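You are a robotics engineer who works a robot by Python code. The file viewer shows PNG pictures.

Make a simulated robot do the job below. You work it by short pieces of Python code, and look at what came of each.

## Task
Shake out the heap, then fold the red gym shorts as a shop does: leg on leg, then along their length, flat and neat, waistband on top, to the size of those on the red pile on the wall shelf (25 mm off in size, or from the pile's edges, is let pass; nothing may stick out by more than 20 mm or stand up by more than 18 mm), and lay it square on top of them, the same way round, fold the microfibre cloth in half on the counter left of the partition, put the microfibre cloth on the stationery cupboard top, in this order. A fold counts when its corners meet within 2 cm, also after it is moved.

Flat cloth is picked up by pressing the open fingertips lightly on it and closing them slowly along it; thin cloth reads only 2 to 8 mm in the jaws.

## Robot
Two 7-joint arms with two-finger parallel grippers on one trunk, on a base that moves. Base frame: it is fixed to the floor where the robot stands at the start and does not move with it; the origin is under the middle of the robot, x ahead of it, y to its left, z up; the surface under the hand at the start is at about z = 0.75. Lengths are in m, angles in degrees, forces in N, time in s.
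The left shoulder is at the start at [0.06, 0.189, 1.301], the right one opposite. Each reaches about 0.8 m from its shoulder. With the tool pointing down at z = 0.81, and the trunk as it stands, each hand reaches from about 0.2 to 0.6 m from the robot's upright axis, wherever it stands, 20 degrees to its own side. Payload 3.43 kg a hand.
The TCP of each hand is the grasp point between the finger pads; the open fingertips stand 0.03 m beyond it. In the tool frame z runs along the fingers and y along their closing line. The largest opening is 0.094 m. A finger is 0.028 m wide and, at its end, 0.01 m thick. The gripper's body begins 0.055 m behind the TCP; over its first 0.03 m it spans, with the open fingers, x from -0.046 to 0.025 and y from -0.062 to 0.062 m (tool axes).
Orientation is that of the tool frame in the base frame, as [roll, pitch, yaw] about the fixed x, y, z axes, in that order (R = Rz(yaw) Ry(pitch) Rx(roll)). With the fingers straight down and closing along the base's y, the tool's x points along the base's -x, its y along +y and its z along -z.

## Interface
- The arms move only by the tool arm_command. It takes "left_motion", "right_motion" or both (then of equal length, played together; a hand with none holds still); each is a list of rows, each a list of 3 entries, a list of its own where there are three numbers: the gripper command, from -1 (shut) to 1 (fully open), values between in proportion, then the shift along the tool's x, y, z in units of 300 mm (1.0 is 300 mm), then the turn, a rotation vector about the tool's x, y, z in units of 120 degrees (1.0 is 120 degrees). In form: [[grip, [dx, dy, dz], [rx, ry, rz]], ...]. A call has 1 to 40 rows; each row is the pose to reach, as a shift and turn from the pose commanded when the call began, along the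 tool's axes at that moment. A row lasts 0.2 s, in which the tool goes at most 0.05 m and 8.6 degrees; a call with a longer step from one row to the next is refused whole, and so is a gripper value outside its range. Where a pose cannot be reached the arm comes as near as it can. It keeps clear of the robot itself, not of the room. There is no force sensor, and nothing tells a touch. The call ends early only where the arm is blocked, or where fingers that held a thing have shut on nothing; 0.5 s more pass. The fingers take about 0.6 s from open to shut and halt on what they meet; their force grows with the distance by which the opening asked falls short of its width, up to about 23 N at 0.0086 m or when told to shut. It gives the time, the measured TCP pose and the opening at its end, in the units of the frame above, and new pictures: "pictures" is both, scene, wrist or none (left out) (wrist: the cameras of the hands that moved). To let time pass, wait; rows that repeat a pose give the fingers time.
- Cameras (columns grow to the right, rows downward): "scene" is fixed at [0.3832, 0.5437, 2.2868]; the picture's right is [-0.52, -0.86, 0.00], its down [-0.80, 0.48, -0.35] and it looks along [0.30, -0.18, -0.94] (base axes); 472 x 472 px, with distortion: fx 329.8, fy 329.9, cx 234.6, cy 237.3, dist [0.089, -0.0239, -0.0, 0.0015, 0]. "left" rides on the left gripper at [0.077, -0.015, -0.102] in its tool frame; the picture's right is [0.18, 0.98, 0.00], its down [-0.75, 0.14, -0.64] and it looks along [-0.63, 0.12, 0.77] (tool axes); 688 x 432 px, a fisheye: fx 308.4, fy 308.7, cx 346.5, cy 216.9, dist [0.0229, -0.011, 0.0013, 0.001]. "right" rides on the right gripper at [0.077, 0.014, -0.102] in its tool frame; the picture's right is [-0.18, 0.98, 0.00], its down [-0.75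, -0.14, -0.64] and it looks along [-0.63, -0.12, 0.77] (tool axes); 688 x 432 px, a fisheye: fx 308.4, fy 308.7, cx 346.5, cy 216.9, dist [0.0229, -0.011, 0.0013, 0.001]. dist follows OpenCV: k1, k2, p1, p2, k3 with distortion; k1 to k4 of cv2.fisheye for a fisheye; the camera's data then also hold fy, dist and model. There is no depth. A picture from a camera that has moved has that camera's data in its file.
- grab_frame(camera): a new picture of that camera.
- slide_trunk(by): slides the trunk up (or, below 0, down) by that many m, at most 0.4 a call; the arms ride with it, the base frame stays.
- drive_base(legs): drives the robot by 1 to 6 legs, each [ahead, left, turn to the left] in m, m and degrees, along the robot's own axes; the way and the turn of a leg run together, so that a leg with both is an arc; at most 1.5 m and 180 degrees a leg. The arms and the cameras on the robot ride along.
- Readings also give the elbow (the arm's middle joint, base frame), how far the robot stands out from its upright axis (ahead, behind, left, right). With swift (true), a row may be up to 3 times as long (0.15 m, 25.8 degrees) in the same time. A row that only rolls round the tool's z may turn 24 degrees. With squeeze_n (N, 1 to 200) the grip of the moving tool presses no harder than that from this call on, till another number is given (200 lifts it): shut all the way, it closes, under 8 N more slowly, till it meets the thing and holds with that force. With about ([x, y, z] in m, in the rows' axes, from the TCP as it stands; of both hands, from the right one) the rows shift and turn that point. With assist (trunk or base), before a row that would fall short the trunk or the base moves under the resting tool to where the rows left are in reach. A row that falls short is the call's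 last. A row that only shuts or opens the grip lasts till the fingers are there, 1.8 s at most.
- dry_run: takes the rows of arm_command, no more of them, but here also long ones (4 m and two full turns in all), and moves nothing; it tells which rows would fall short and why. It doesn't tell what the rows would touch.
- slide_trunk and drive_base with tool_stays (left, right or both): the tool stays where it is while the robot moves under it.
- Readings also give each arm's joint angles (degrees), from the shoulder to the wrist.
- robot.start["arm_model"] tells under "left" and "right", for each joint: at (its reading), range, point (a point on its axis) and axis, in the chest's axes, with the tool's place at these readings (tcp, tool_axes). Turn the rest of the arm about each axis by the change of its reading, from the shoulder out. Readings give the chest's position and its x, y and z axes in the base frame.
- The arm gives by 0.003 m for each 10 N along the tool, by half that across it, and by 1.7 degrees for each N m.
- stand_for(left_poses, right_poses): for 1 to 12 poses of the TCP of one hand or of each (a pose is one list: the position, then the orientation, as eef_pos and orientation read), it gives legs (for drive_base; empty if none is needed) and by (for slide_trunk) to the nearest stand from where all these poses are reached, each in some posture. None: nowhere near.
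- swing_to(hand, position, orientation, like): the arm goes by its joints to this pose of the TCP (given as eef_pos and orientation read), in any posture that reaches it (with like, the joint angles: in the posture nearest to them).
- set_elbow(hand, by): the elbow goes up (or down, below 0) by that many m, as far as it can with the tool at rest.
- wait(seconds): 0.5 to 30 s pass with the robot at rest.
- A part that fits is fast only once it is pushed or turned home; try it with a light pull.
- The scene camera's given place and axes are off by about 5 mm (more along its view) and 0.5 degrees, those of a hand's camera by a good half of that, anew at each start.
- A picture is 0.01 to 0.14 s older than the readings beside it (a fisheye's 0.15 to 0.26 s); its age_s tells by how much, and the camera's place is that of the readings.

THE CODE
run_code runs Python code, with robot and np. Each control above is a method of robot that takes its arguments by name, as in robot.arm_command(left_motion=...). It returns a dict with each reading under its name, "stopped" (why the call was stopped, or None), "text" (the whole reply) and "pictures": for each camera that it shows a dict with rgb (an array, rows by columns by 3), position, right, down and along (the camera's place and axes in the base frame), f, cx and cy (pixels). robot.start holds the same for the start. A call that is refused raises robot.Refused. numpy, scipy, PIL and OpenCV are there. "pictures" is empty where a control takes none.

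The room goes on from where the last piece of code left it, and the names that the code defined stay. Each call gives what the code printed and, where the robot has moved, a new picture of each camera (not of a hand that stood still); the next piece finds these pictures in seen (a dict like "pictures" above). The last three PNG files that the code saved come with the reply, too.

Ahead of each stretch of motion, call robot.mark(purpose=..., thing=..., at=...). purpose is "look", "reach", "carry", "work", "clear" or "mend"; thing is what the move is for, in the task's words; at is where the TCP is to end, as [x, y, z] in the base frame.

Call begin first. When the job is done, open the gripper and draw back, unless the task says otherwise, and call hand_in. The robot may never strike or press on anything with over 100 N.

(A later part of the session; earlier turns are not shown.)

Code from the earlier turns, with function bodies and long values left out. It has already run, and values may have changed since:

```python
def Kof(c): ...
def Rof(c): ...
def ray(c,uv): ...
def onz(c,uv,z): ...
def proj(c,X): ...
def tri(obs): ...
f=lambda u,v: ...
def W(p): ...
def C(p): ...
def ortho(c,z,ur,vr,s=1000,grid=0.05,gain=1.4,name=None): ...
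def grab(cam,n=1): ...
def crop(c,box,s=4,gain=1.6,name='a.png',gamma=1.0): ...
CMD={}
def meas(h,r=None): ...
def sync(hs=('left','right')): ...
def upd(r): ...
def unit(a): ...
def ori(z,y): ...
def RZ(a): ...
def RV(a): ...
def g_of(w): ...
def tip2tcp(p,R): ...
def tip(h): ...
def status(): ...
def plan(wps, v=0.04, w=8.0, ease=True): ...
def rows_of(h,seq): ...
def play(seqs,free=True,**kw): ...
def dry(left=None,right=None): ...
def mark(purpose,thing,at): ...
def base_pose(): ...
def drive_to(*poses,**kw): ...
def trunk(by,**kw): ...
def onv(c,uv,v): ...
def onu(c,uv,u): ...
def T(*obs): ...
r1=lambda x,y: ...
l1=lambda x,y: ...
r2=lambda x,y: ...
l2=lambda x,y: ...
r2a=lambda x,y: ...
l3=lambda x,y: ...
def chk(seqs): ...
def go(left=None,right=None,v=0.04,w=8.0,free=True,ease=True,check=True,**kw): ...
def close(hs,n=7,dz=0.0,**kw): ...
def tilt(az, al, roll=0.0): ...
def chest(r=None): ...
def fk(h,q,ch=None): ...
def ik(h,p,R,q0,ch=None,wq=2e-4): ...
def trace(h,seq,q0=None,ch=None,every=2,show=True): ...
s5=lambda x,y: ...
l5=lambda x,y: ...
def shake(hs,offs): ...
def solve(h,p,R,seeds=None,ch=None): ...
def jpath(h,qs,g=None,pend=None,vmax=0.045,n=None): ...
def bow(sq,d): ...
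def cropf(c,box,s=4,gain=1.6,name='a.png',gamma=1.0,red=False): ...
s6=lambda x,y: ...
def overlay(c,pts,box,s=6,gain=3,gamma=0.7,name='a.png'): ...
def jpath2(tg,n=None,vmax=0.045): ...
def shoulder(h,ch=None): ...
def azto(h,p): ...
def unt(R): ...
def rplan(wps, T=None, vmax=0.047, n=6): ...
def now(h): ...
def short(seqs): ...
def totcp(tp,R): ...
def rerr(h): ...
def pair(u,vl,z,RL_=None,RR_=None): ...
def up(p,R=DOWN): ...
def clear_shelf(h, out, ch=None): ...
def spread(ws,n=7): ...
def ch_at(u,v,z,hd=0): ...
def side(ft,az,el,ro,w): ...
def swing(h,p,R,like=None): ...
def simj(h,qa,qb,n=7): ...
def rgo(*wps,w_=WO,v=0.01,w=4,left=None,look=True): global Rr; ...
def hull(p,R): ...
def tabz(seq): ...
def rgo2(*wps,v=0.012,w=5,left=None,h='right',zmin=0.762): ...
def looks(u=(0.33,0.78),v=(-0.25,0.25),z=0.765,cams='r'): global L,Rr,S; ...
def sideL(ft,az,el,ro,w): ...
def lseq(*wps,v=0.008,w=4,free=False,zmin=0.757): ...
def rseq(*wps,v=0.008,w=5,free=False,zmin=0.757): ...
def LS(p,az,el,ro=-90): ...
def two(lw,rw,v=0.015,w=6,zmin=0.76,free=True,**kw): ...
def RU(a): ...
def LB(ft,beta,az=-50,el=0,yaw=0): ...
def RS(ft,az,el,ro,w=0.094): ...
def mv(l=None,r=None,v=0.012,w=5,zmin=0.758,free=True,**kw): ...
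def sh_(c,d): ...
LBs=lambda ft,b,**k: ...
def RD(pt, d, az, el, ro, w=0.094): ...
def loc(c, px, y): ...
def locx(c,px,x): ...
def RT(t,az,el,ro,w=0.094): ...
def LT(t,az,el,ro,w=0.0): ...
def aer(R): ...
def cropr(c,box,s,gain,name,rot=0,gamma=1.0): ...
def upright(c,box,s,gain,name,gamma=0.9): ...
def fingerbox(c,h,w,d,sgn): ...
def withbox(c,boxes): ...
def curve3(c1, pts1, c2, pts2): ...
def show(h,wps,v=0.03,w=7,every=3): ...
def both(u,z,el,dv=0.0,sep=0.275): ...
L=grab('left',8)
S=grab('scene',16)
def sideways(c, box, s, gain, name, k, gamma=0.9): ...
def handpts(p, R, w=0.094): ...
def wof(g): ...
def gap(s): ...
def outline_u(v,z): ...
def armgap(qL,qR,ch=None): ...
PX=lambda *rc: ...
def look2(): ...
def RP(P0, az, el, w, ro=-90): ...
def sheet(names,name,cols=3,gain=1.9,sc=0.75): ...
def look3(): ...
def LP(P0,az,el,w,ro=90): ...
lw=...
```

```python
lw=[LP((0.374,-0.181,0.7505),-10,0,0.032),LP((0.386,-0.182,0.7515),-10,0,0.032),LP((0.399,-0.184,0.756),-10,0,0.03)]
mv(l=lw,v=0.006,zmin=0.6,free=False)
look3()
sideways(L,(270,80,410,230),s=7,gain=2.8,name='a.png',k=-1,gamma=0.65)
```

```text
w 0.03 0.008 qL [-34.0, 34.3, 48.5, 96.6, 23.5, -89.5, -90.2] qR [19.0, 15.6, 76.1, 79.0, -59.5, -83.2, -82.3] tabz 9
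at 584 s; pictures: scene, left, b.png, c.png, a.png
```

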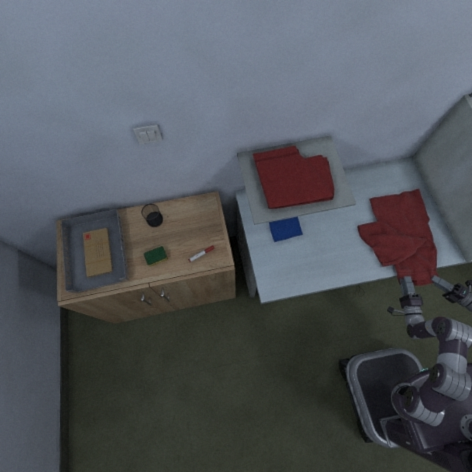

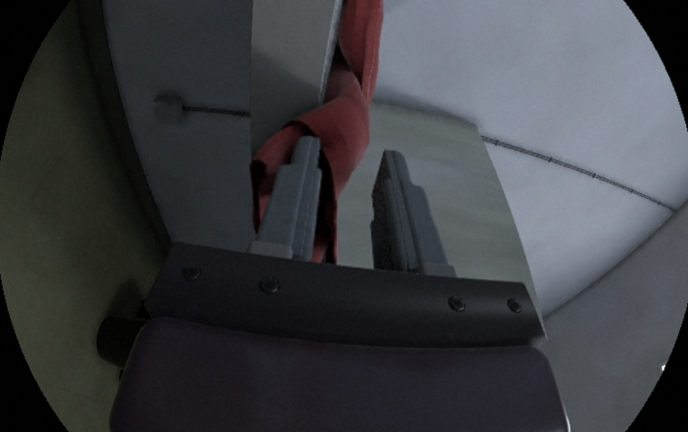

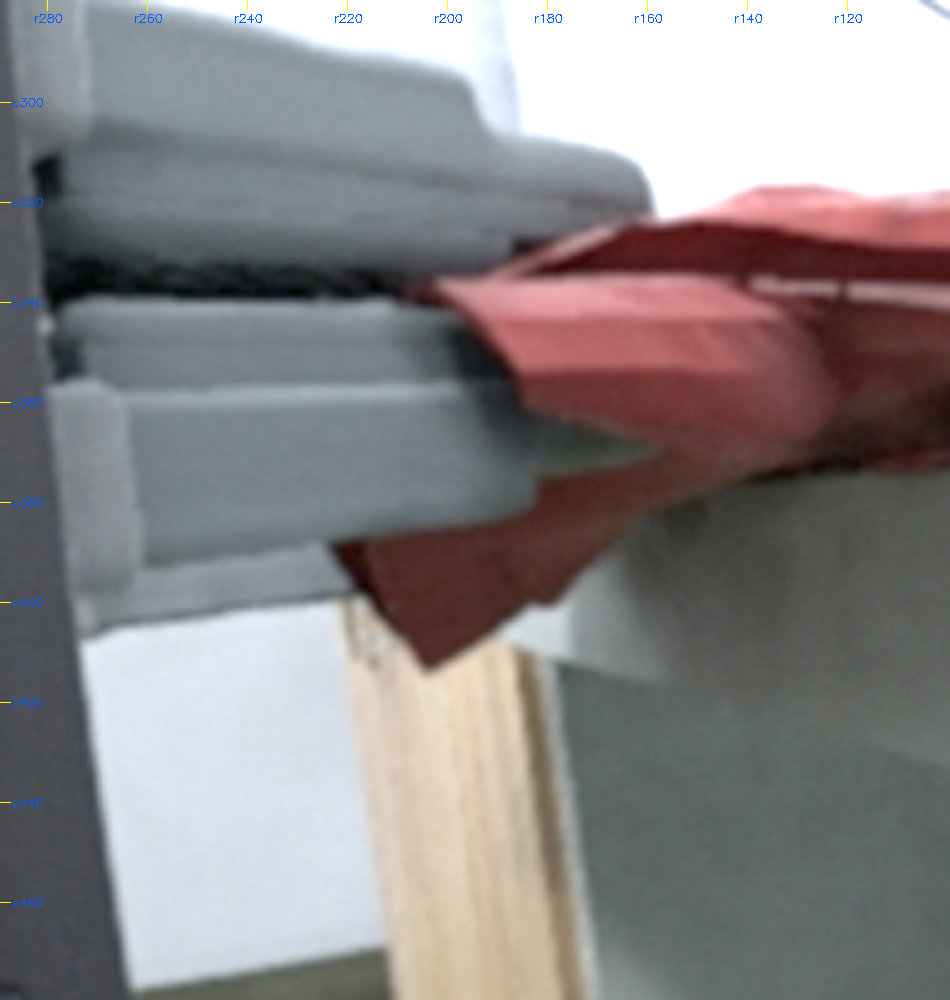

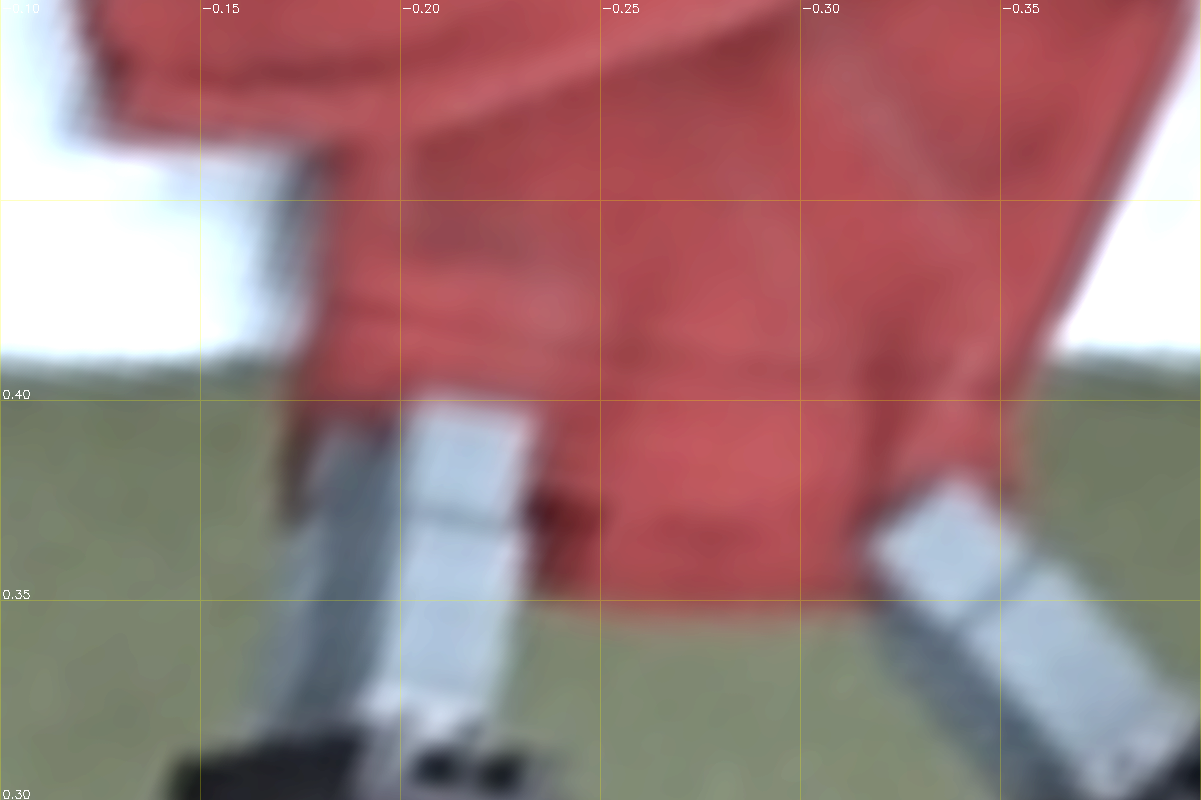

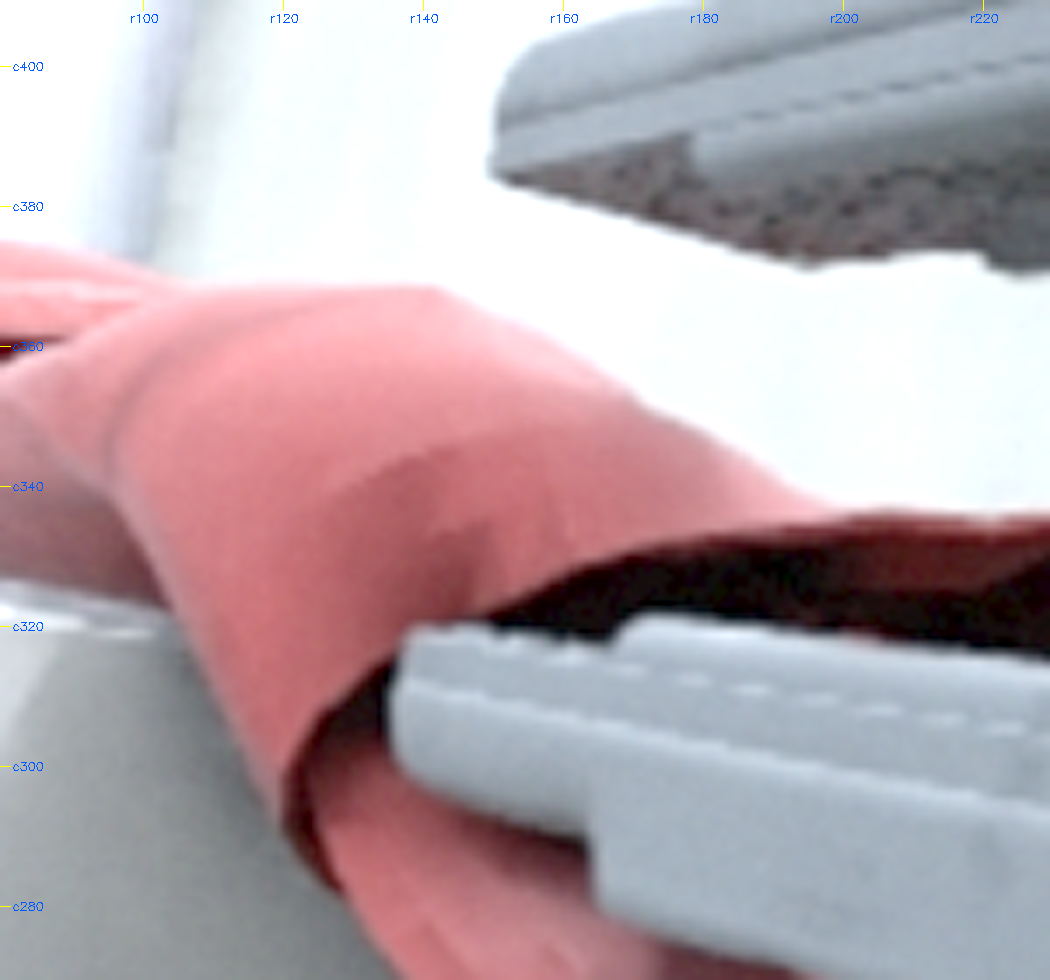

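```python
lw=[LP((0.399,-0.186,0.758),-10,18,0.036),LP((0.399,-0.186,0.760),-10,30,0.034),LP((0.398,-0.186,0.763),-10,28,0.018),LP((0.396,-0.186,0.766),-10,18,0.009)]
s=show('left',lw,v=0.004,w=6); print(gap(s).min())
mv(l=lw,v=0.004,w=6,zmin=0.6,free=False)
r=close(['left'],n=2); print(r['left_grip_width'])
lw=[LT((0.372,-0.184,0.782),-12,14,90)]
mv(l=lw,v=0.008,w=6,zmin=0.6,free=False)
look3()
sideways(L,(240,40,420,260),s=5,gain=2.8,name='a.png',k=-1,gamma=0.65)
```

```text
left rows 10 short []
0 [-34.  33.  48.  97.  24. -87. -91.] err 0.000 0.0 elb [ 0.13 -0.12  1.05] wr [ 0.17 -0.14  0.78]
3 [-33.  24.  40. 105.  25. -63. -95.] err 0.000 0.0 elb [ 0.11 -0.1   1.11] wr [ 0.18 -0.15  0.85]
6 [-32.  21.  35. 106.  27. -46. -99.] err 0.000 0.0 elb [ 0.1  -0.09  1.13] wr [ 0.2  -0.15  0.88]
9 [-34.  24.  41. 105.  25. -64. -94.] err 0.000 0.0 elb [ 0.11 -0.1   1.1 ] wr [ 0.18 -0.15  0.84]
shelf 0.457
0.085
w 0.0087 0.008 qL [-33.6, 23.8, 41.3, 105.8, 24.7, -63.9, -93.8] qR [19.0, 15.6, 76.1, 79.0, -59.5, -83.2, -82.3] tabz 9
0.0023
w 0.0023 0.0076 qL [-34.9, 20.7, 44.9, 110.1, 22.9, -72.0, -91.7] qR [19.1, 15.6, 76.1, 79.0, -59.5, -83.2, -82.3] tabz 9
at 589 s; pictures: scene, left, b.png, c.png, a.png
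```

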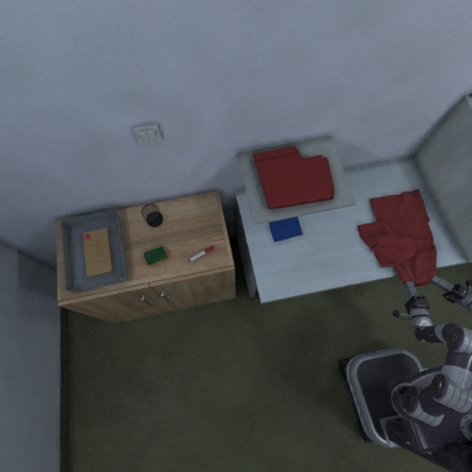

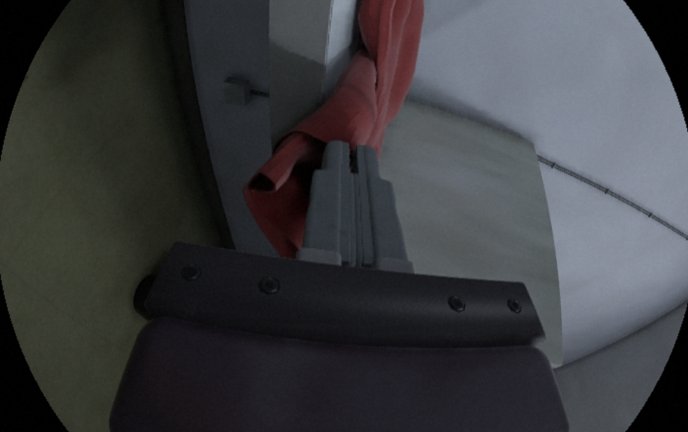

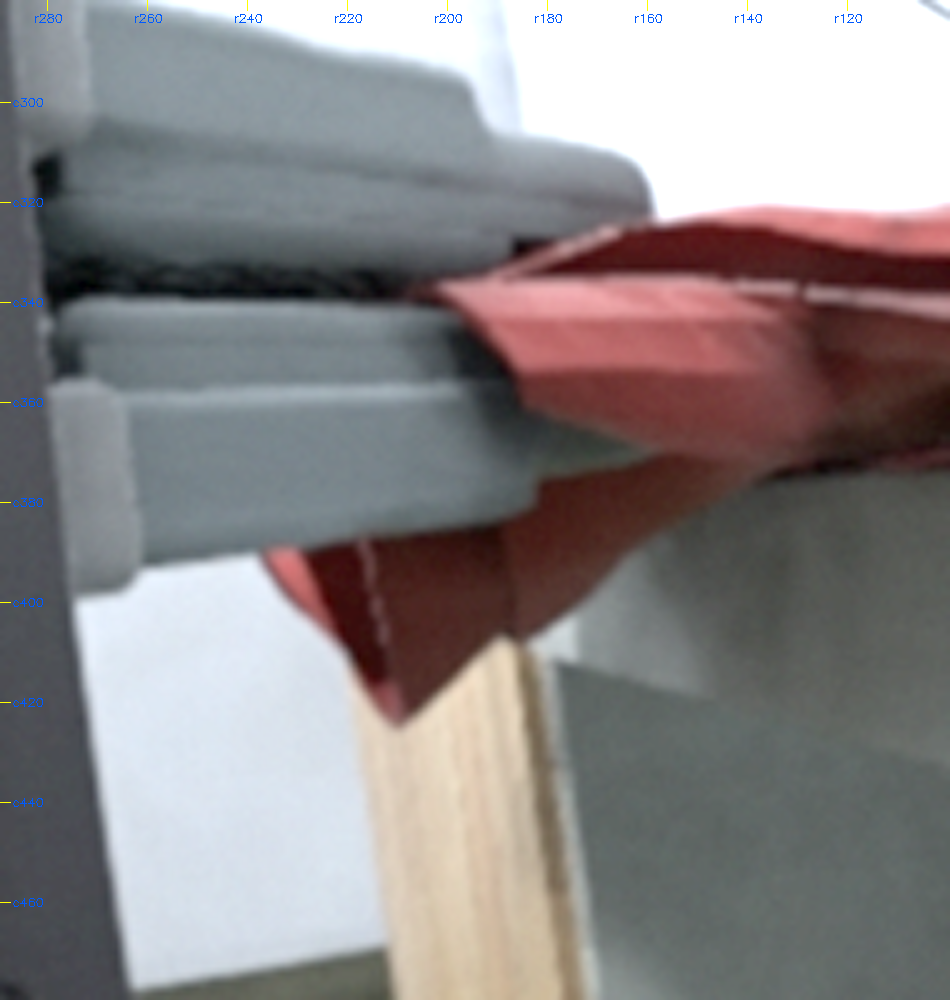

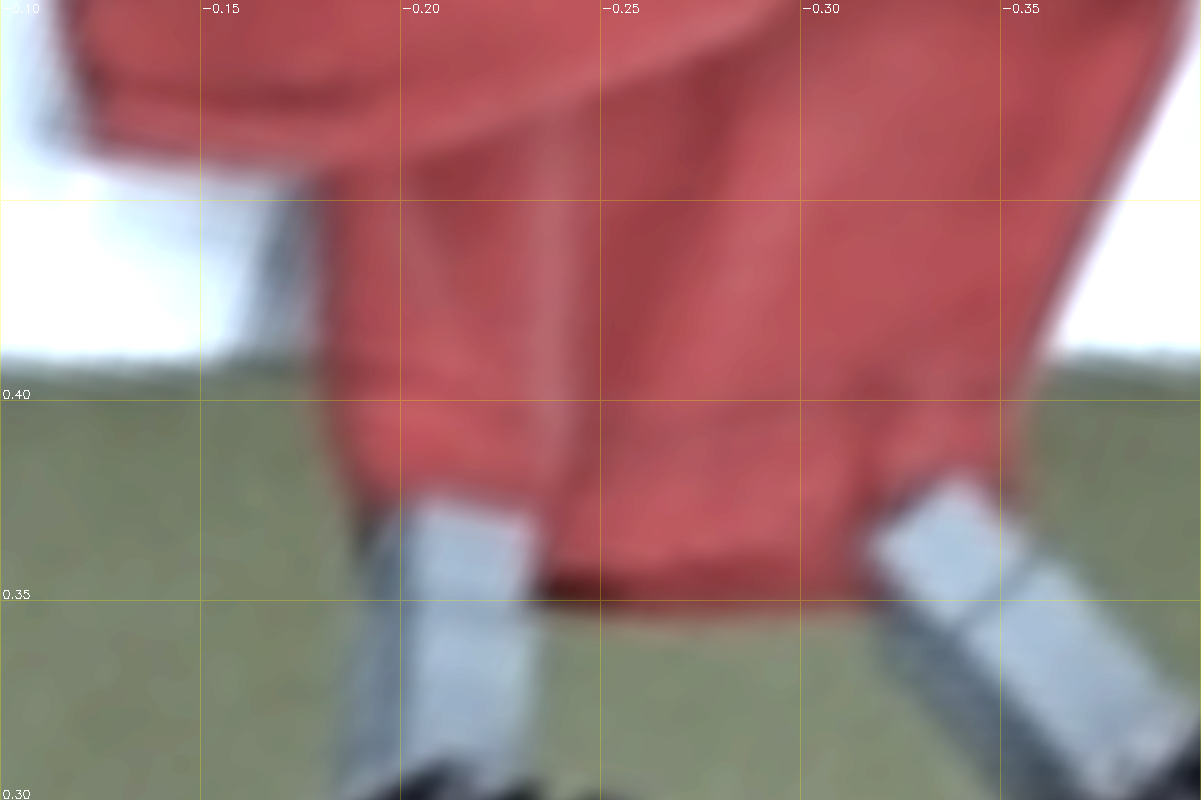

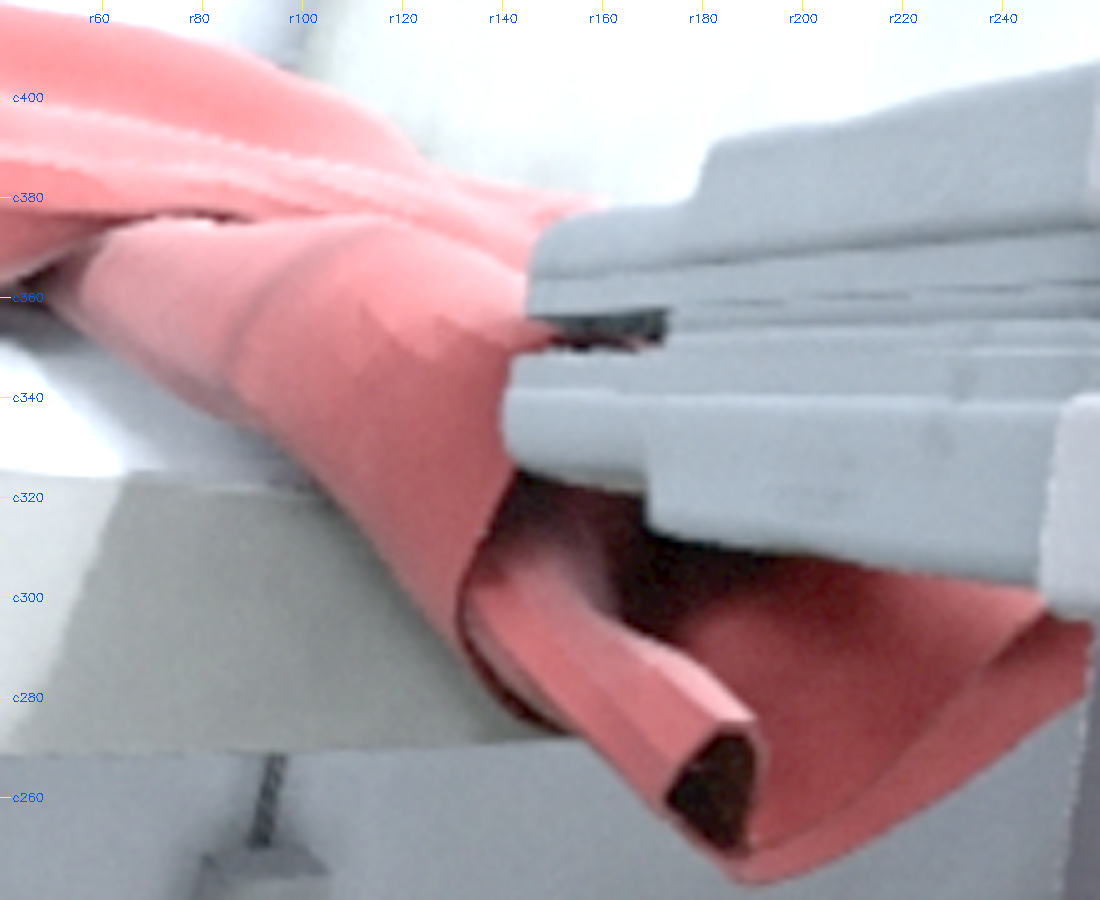

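```python
def pitch(th): 
    a=np.radians(th); return np.array([[np.cos(a),0,np.sin(a)],[0,1,0],[-np.sin(a),0,np.cos(a)]])   # +u turns toward -z
RL0=tilt(-18,90,90); RR0=tilt(40,90,-90)
def two(u,z,th,vl=-0.184,vr=-0.299,dl=(0,0,0),RL=None,RR=None):
    A=pitch(th)@(RL0 if RL is None else RL); B=pitch(th)@(RR0 if RR is None else RR)
    return (up(np.array([u,vl,z])+pitch(th)@np.array(dl,float),A),A,-1.0),(up(np.array([u,vr,z]),B),B,-1.0)
ws=[two(0.385,0.82,25),two(0.42,0.88,45),two(0.46,0.95,58)]
lw=[w_[0] for w_ in ws]; rw=[w_[1] for w_ in ws]
s=plan({'left':lw,'right':rw},v=0.02,w=6); print(len(s['left']),short(s),gap(s).min())
trace('left',s['left'],every=3); trace('right',s['right'],every=3)
H=np.vstack([handpts(p,R,0.01) for p,R,g in s['right']]); print(H[H[:,0]>0.40][:,1].min())
```

```text
13 [] 0.091
0 [-34.  20.  44. 110.  22. -70. -91.] err 0.000 0.0 elb [ 0.1  -0.1   1.11] wr [ 0.15 -0.13  0.84]
3 [-28.  12.  38. 114.  11. -52. -86.] err 0.000 0.0 elb [ 0.08 -0.06  1.16] wr [ 0.18 -0.11  0.9 ]
6 [-23.   9.  25. 109.   1. -16. -77.] err 0.000 0.0 elb [ 0.06 -0.04  1.19] wr [ 0.23 -0.11  1.  ]
9 [-20.   8.  27.  86.  17.  18. -91.] err 0.000 0.0 elb [ 0.06 -0.03  1.19] wr [ 0.3  -0.11  1.08]
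12 [-18.  17.  17.  72.  13.  38. -86.] err 0.000 0.0 elb [ 0.09 -0.03  1.19] wr [ 0.34 -0.11  1.14]
0 [ 19.  14.  75.  81. -60. -81. -80.] err 0.000 0.0 elb [ 0.11 -0.42  1.05] wr [ 0.19 -0.45  0.79]
3 [ 18.   3.  62.  92. -68. -63. -54.] err 0.000 0.0 elb [ 0.09 -0.41  1.12] wr [ 0.22 -0.45  0.88]
6 [ 15.   5.  44.  92. -89. -51. -17.] err 0.000 0.0 elb [ 0.08 -0.4   1.16] wr [ 0.27 -0.45  0.97]
9 [  13.   13.   28.   84. -112.  -53.   19.] err 0.000 0.0 elb [ 0.09 -0.4   1.18] wr [ 0.32 -0.45  1.05]
12 [  12.   21.   18.   74. -125.  -60.   40.] err 0.000 0.0 elb [ 0.11 -0.4   1.17] wr [ 0.36 -0.45  1.1 ]
-0.4752365238133114
at 589 s; pictures: scene
```

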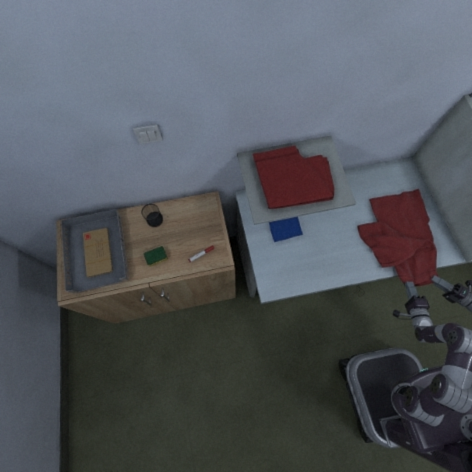

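```python
RL0=tilt(-26,90,90)
ws=[two(0.385,0.82,25,-0.175,-0.29,RL=tilt(-18,90,90)),two(0.42,0.88,45,-0.155,-0.27,RL=tilt(-24,90,90)),two(0.46,0.95,58,-0.135,-0.25)]
lw=[w_[0] for w_ in ws]; rw=[w_[1] for w_ in ws]
s=plan({'left':lw,'right':rw},v=0.02,w=6); print(len(s['left']),short(s),gap(s).min())
trace('left',s['left'],every=2); trace('right',s['right'],every=4)
H=np.vstack([handpts(p,R,0.01) for p,R,g in s['right']]); print(H[H[:,0]>0.40][:,1].min())
```

```text
13 [] 0.091
0 [-34.  20.  44. 110.  22. -70. -91.] err 0.000 0.0 elb [ 0.1  -0.1   1.11] wr [ 0.15 -0.13  0.85]
2 [-30.  14.  40. 114.  14. -59. -88.] err 0.000 0.0 elb [ 0.09 -0.07  1.14] wr [ 0.17 -0.12  0.88]
4 [-23.   9.  34. 115.   3. -42. -81.] err 0.000 0.0 elb [ 0.07 -0.04  1.17] wr [ 0.19 -0.1   0.93]
6 [-17.  11.  21. 114. -26. -21. -55.] err 0.000 0.0 elb [ 0.06 -0.02  1.2 ] wr [ 0.24 -0.07  1.  ]
8 [-12.  22.  -4. 114. -95. -16.  14.] err 0.000 0.0 elb [ 0.07 -0.01  1.21] wr [ 0.28 -0.05  1.05]
10 [  -9.   27.  -10.  104. -133.  -28.   54.] err 0.000 0.0 elb [ 0.08 -0.    1.21] wr [ 0.32 -0.04  1.1 ]
12 [  -7.   31.  -13.   95. -143.  -39.   66.] err 0.000 0.0 elb [ 0.09 -0.    1.2 ] wr [ 0.35 -0.03  1.13]
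0 [ 19.  14.  75.  81. -60. -81. -79.] err 0.000 0.0 elb [ 0.11 -0.42  1.05] wr [ 0.19 -0.45  0.79]
4 [ 15.   2.  56.  94. -72. -57. -43.] err 0.000 0.0 elb [ 0.08 -0.4   1.14] wr [ 0.23 -0.44  0.92]
8 [   9.    9.   32.   89. -103.  -47.    9.] err 0.000 0.0 elb [ 0.08 -0.38  1.18] wr [ 0.31 -0.42  1.03]
12 [   6.   20.   17.   76. -124.  -55.   43.] err 0.000 0.0 elb [ 0.1  -0.38  1.18] wr [ 0.36 -0.4   1.1 ]
-0.4470565862399218
at 589 s; pictures: scene
```

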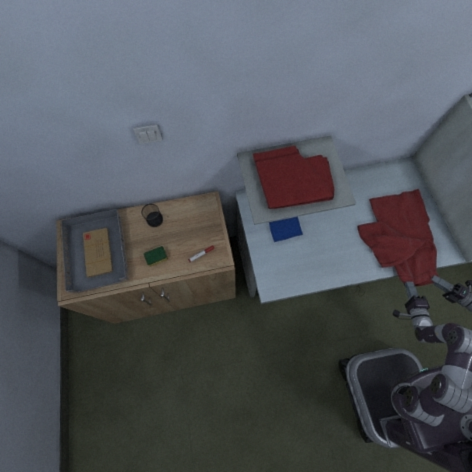

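```python
mark('work','red gym shorts',lw[-1][0])
mv(lw,rw,v=0.016,w=4,free=False)
looks(u=(0.28,0.95),v=(-0.5,0.15),z=0.76,cams='lr')
```

```text
w 0.0023 0.0076 qL [-7.1, 31.0, -14.6, 96.5, -142.5, -38.5, 65.4] qR [5.5, 20.1, 15.8, 78.4, -123.6, -54.3, 42.6] tabz 0.895
at 593 s; pictures: scene, right, left, b.png, a.png, c.png
```

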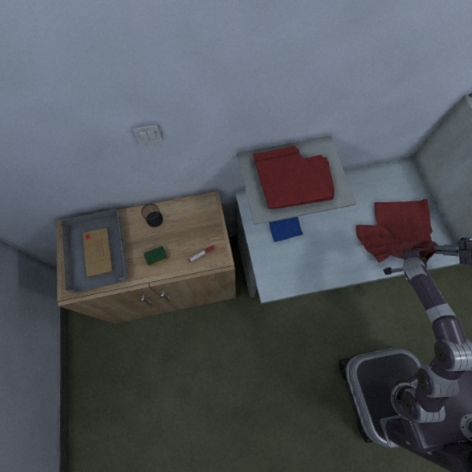

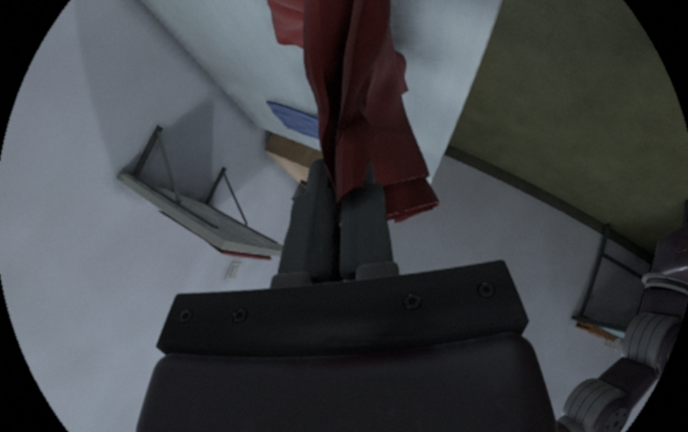

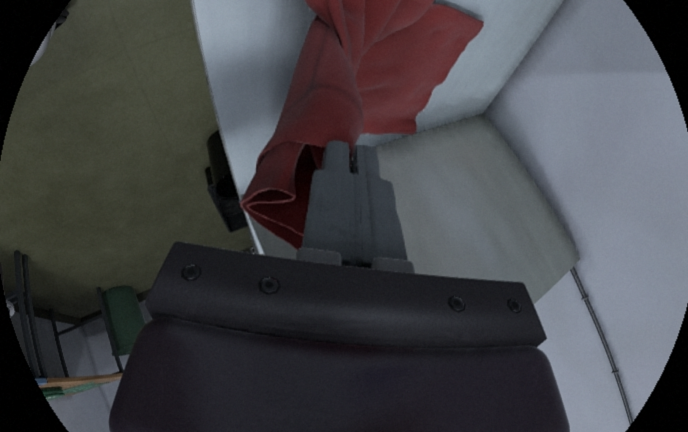

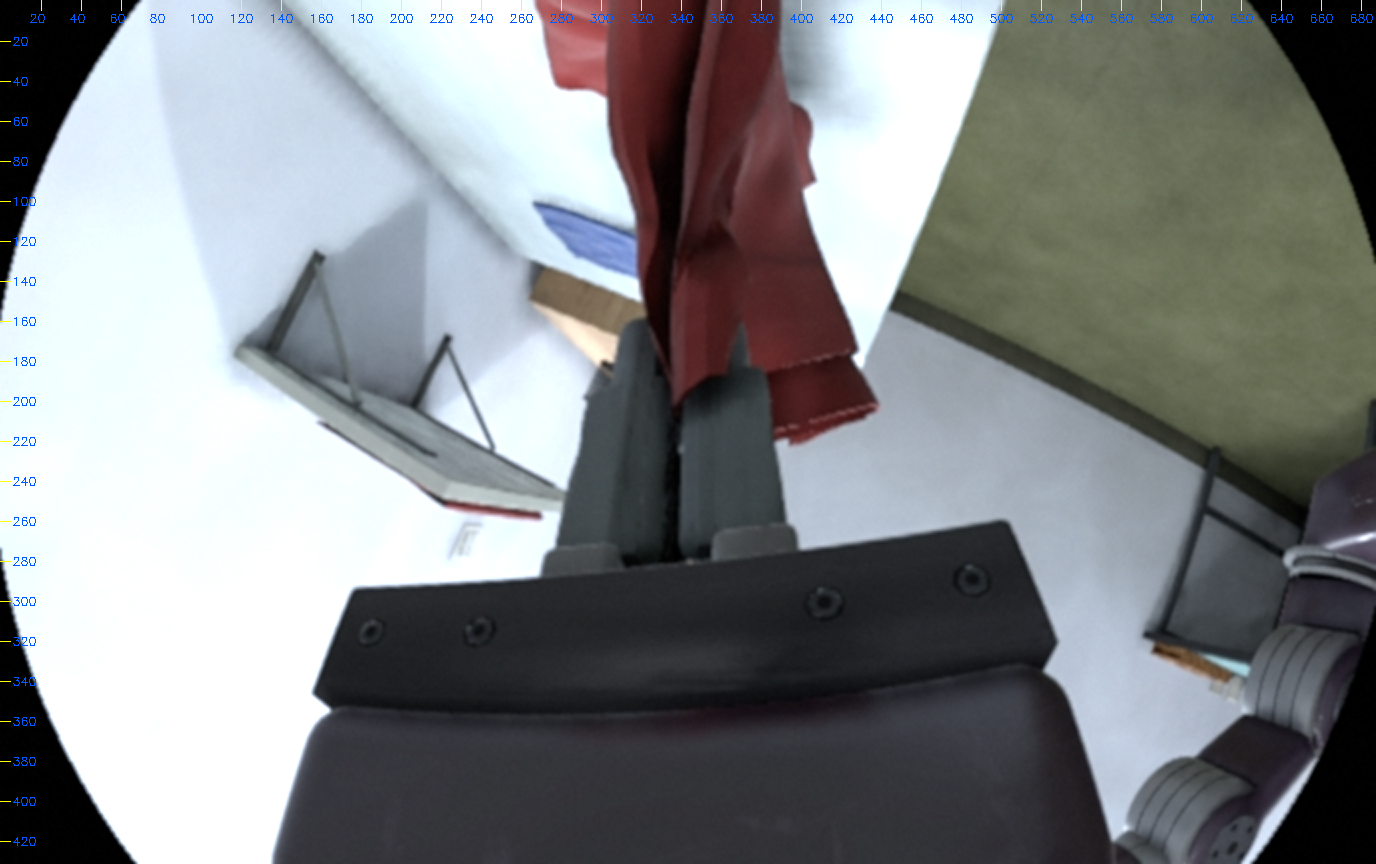

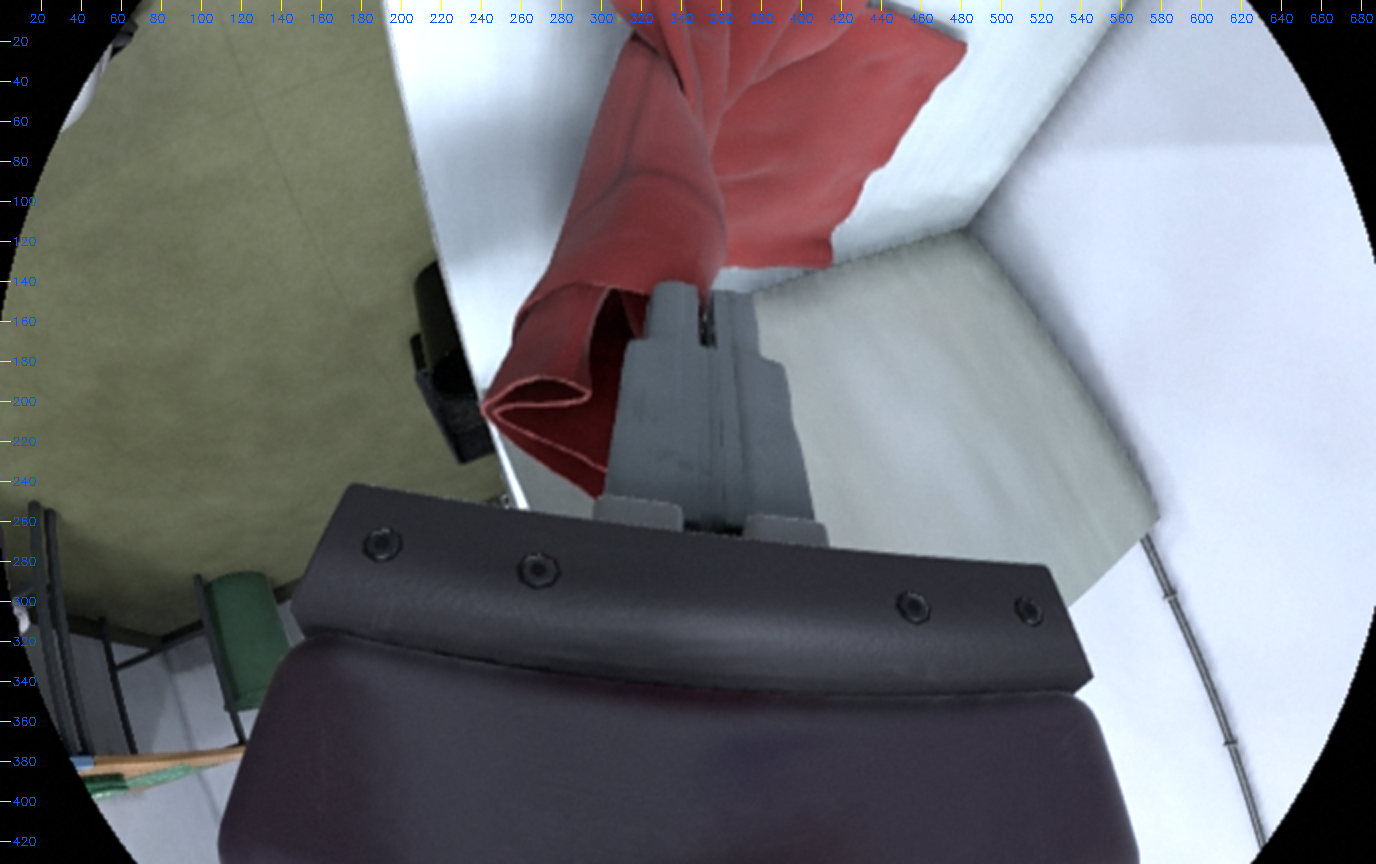

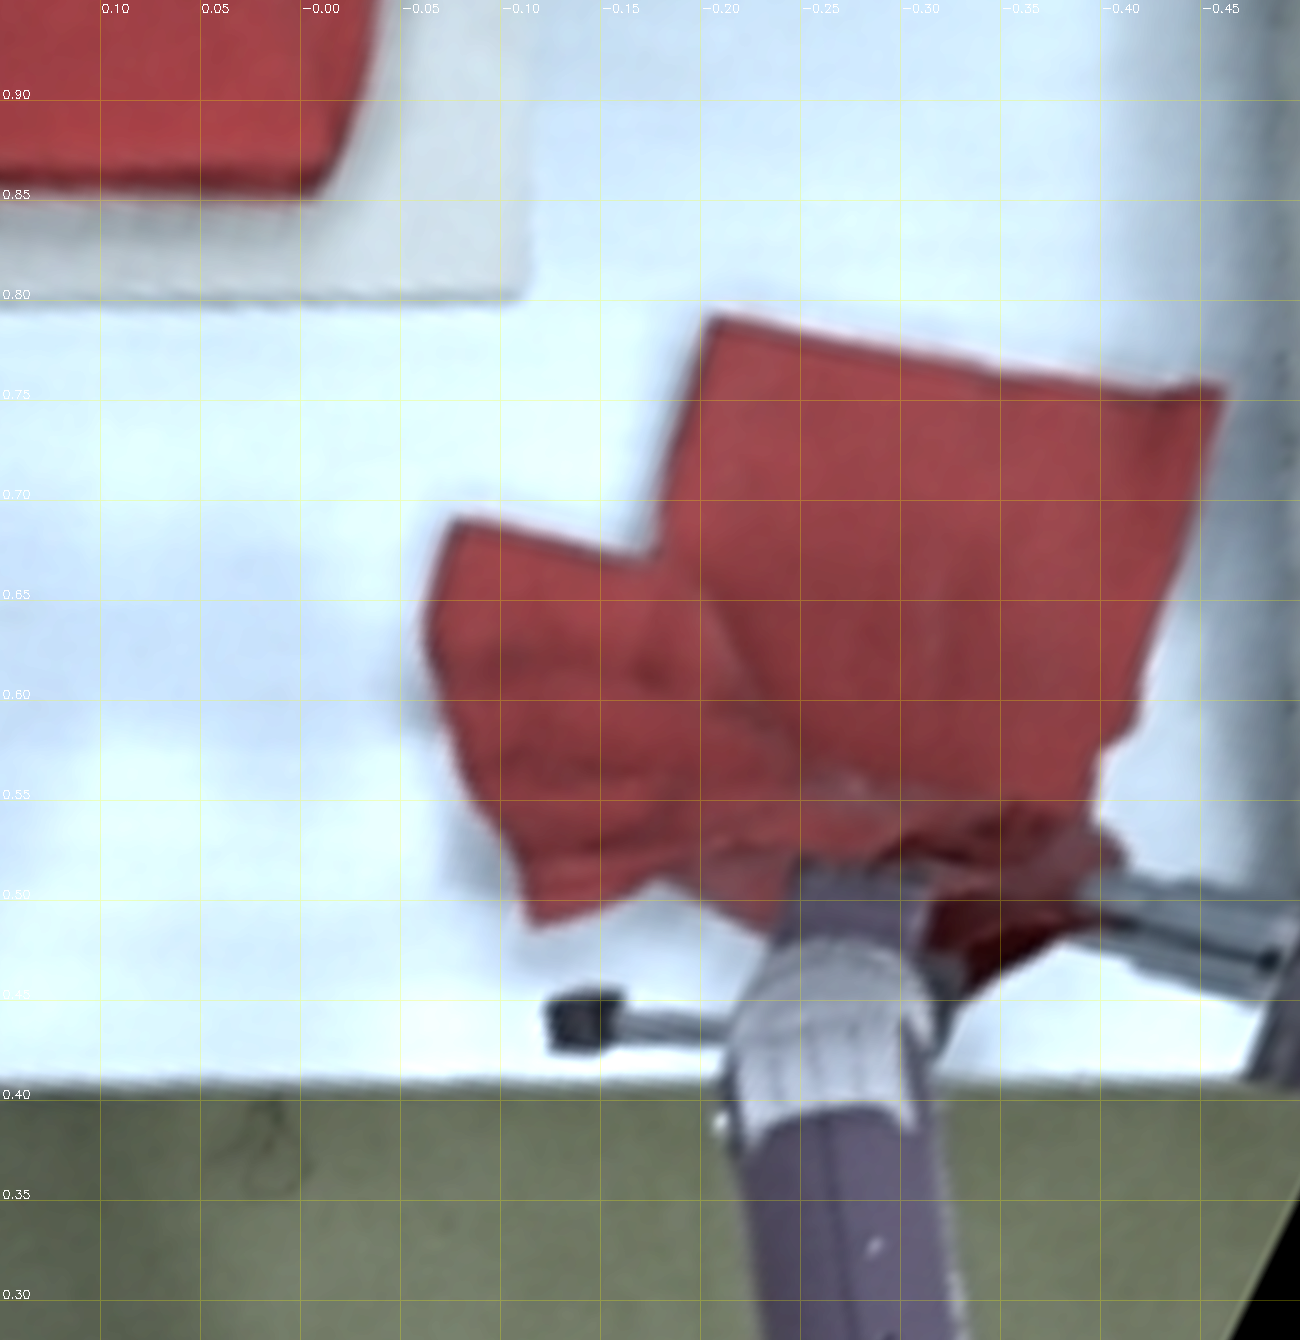

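```python
mark('work','red gym shorts',CMD['left'][0]+[0.02,0,0.31])
r=trunk(0.31); print(r['stopped'],r['chest position'],r['left_grip_width'],r['right_grip_width'])
z=tip('left')[2]; print(tip('left'),tip('right'))
ws=[two(0.485,z,76,-0.135,-0.25)]
s=plan({'left':[ws[0][0]],'right':[ws[0][1]]},v=0.016,w=4); print(short(s)); trace('left',s['left'],every=9); trace('right',s['right'],every=9)
mv([ws[0][0]],[ws[0][1]],v=0.016,w=4,free=False)
looks(u=(0.28,0.95),v=(-0.5,0.15),z=0.76,cams='lr')
cropf(S,(330,150,472,320),s=7,gain=2,name='c.png')
```

```text
None [-0.1796, -0.1171, 1.2359] 0.0023 0.0076
[ 0.4607 -0.1353  1.2589] [ 0.4609 -0.2496  1.2579]
[]
0 [  -7.   33.  -15.   94. -144.  -41.   68.] err 0.000 0.0 elb [ 0.09 -0.    1.51] wr [ 0.36 -0.03  1.44]
4 [  -6.   50.  -18.   63. -154.  -70.   87.] err 0.000 0.0 elb [ 0.16 -0.    1.45] wr [ 0.43 -0.03  1.46]
0 [   6.   22.   14.   77. -125.  -56.   45.] err 0.000 0.0 elb [ 0.11 -0.38  1.49] wr [ 0.37 -0.4   1.41]
4 [   5.   42.    3.   55. -137.  -76.   71.] err 0.000 0.0 elb [ 0.17 -0.38  1.44] wr [ 0.44 -0.4   1.43]
w 0.0023 0.0076 qL [-5.9, 49.3, -18.0, 63.9, -153.8, -69.9, 86.7] qR [4.7, 40.6, 3.1, 55.6, -137.6, -75.1, 70.9] tabz 1.261
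at 604 s; pictures: scene, right, left, b.png, a.png, c.png
```

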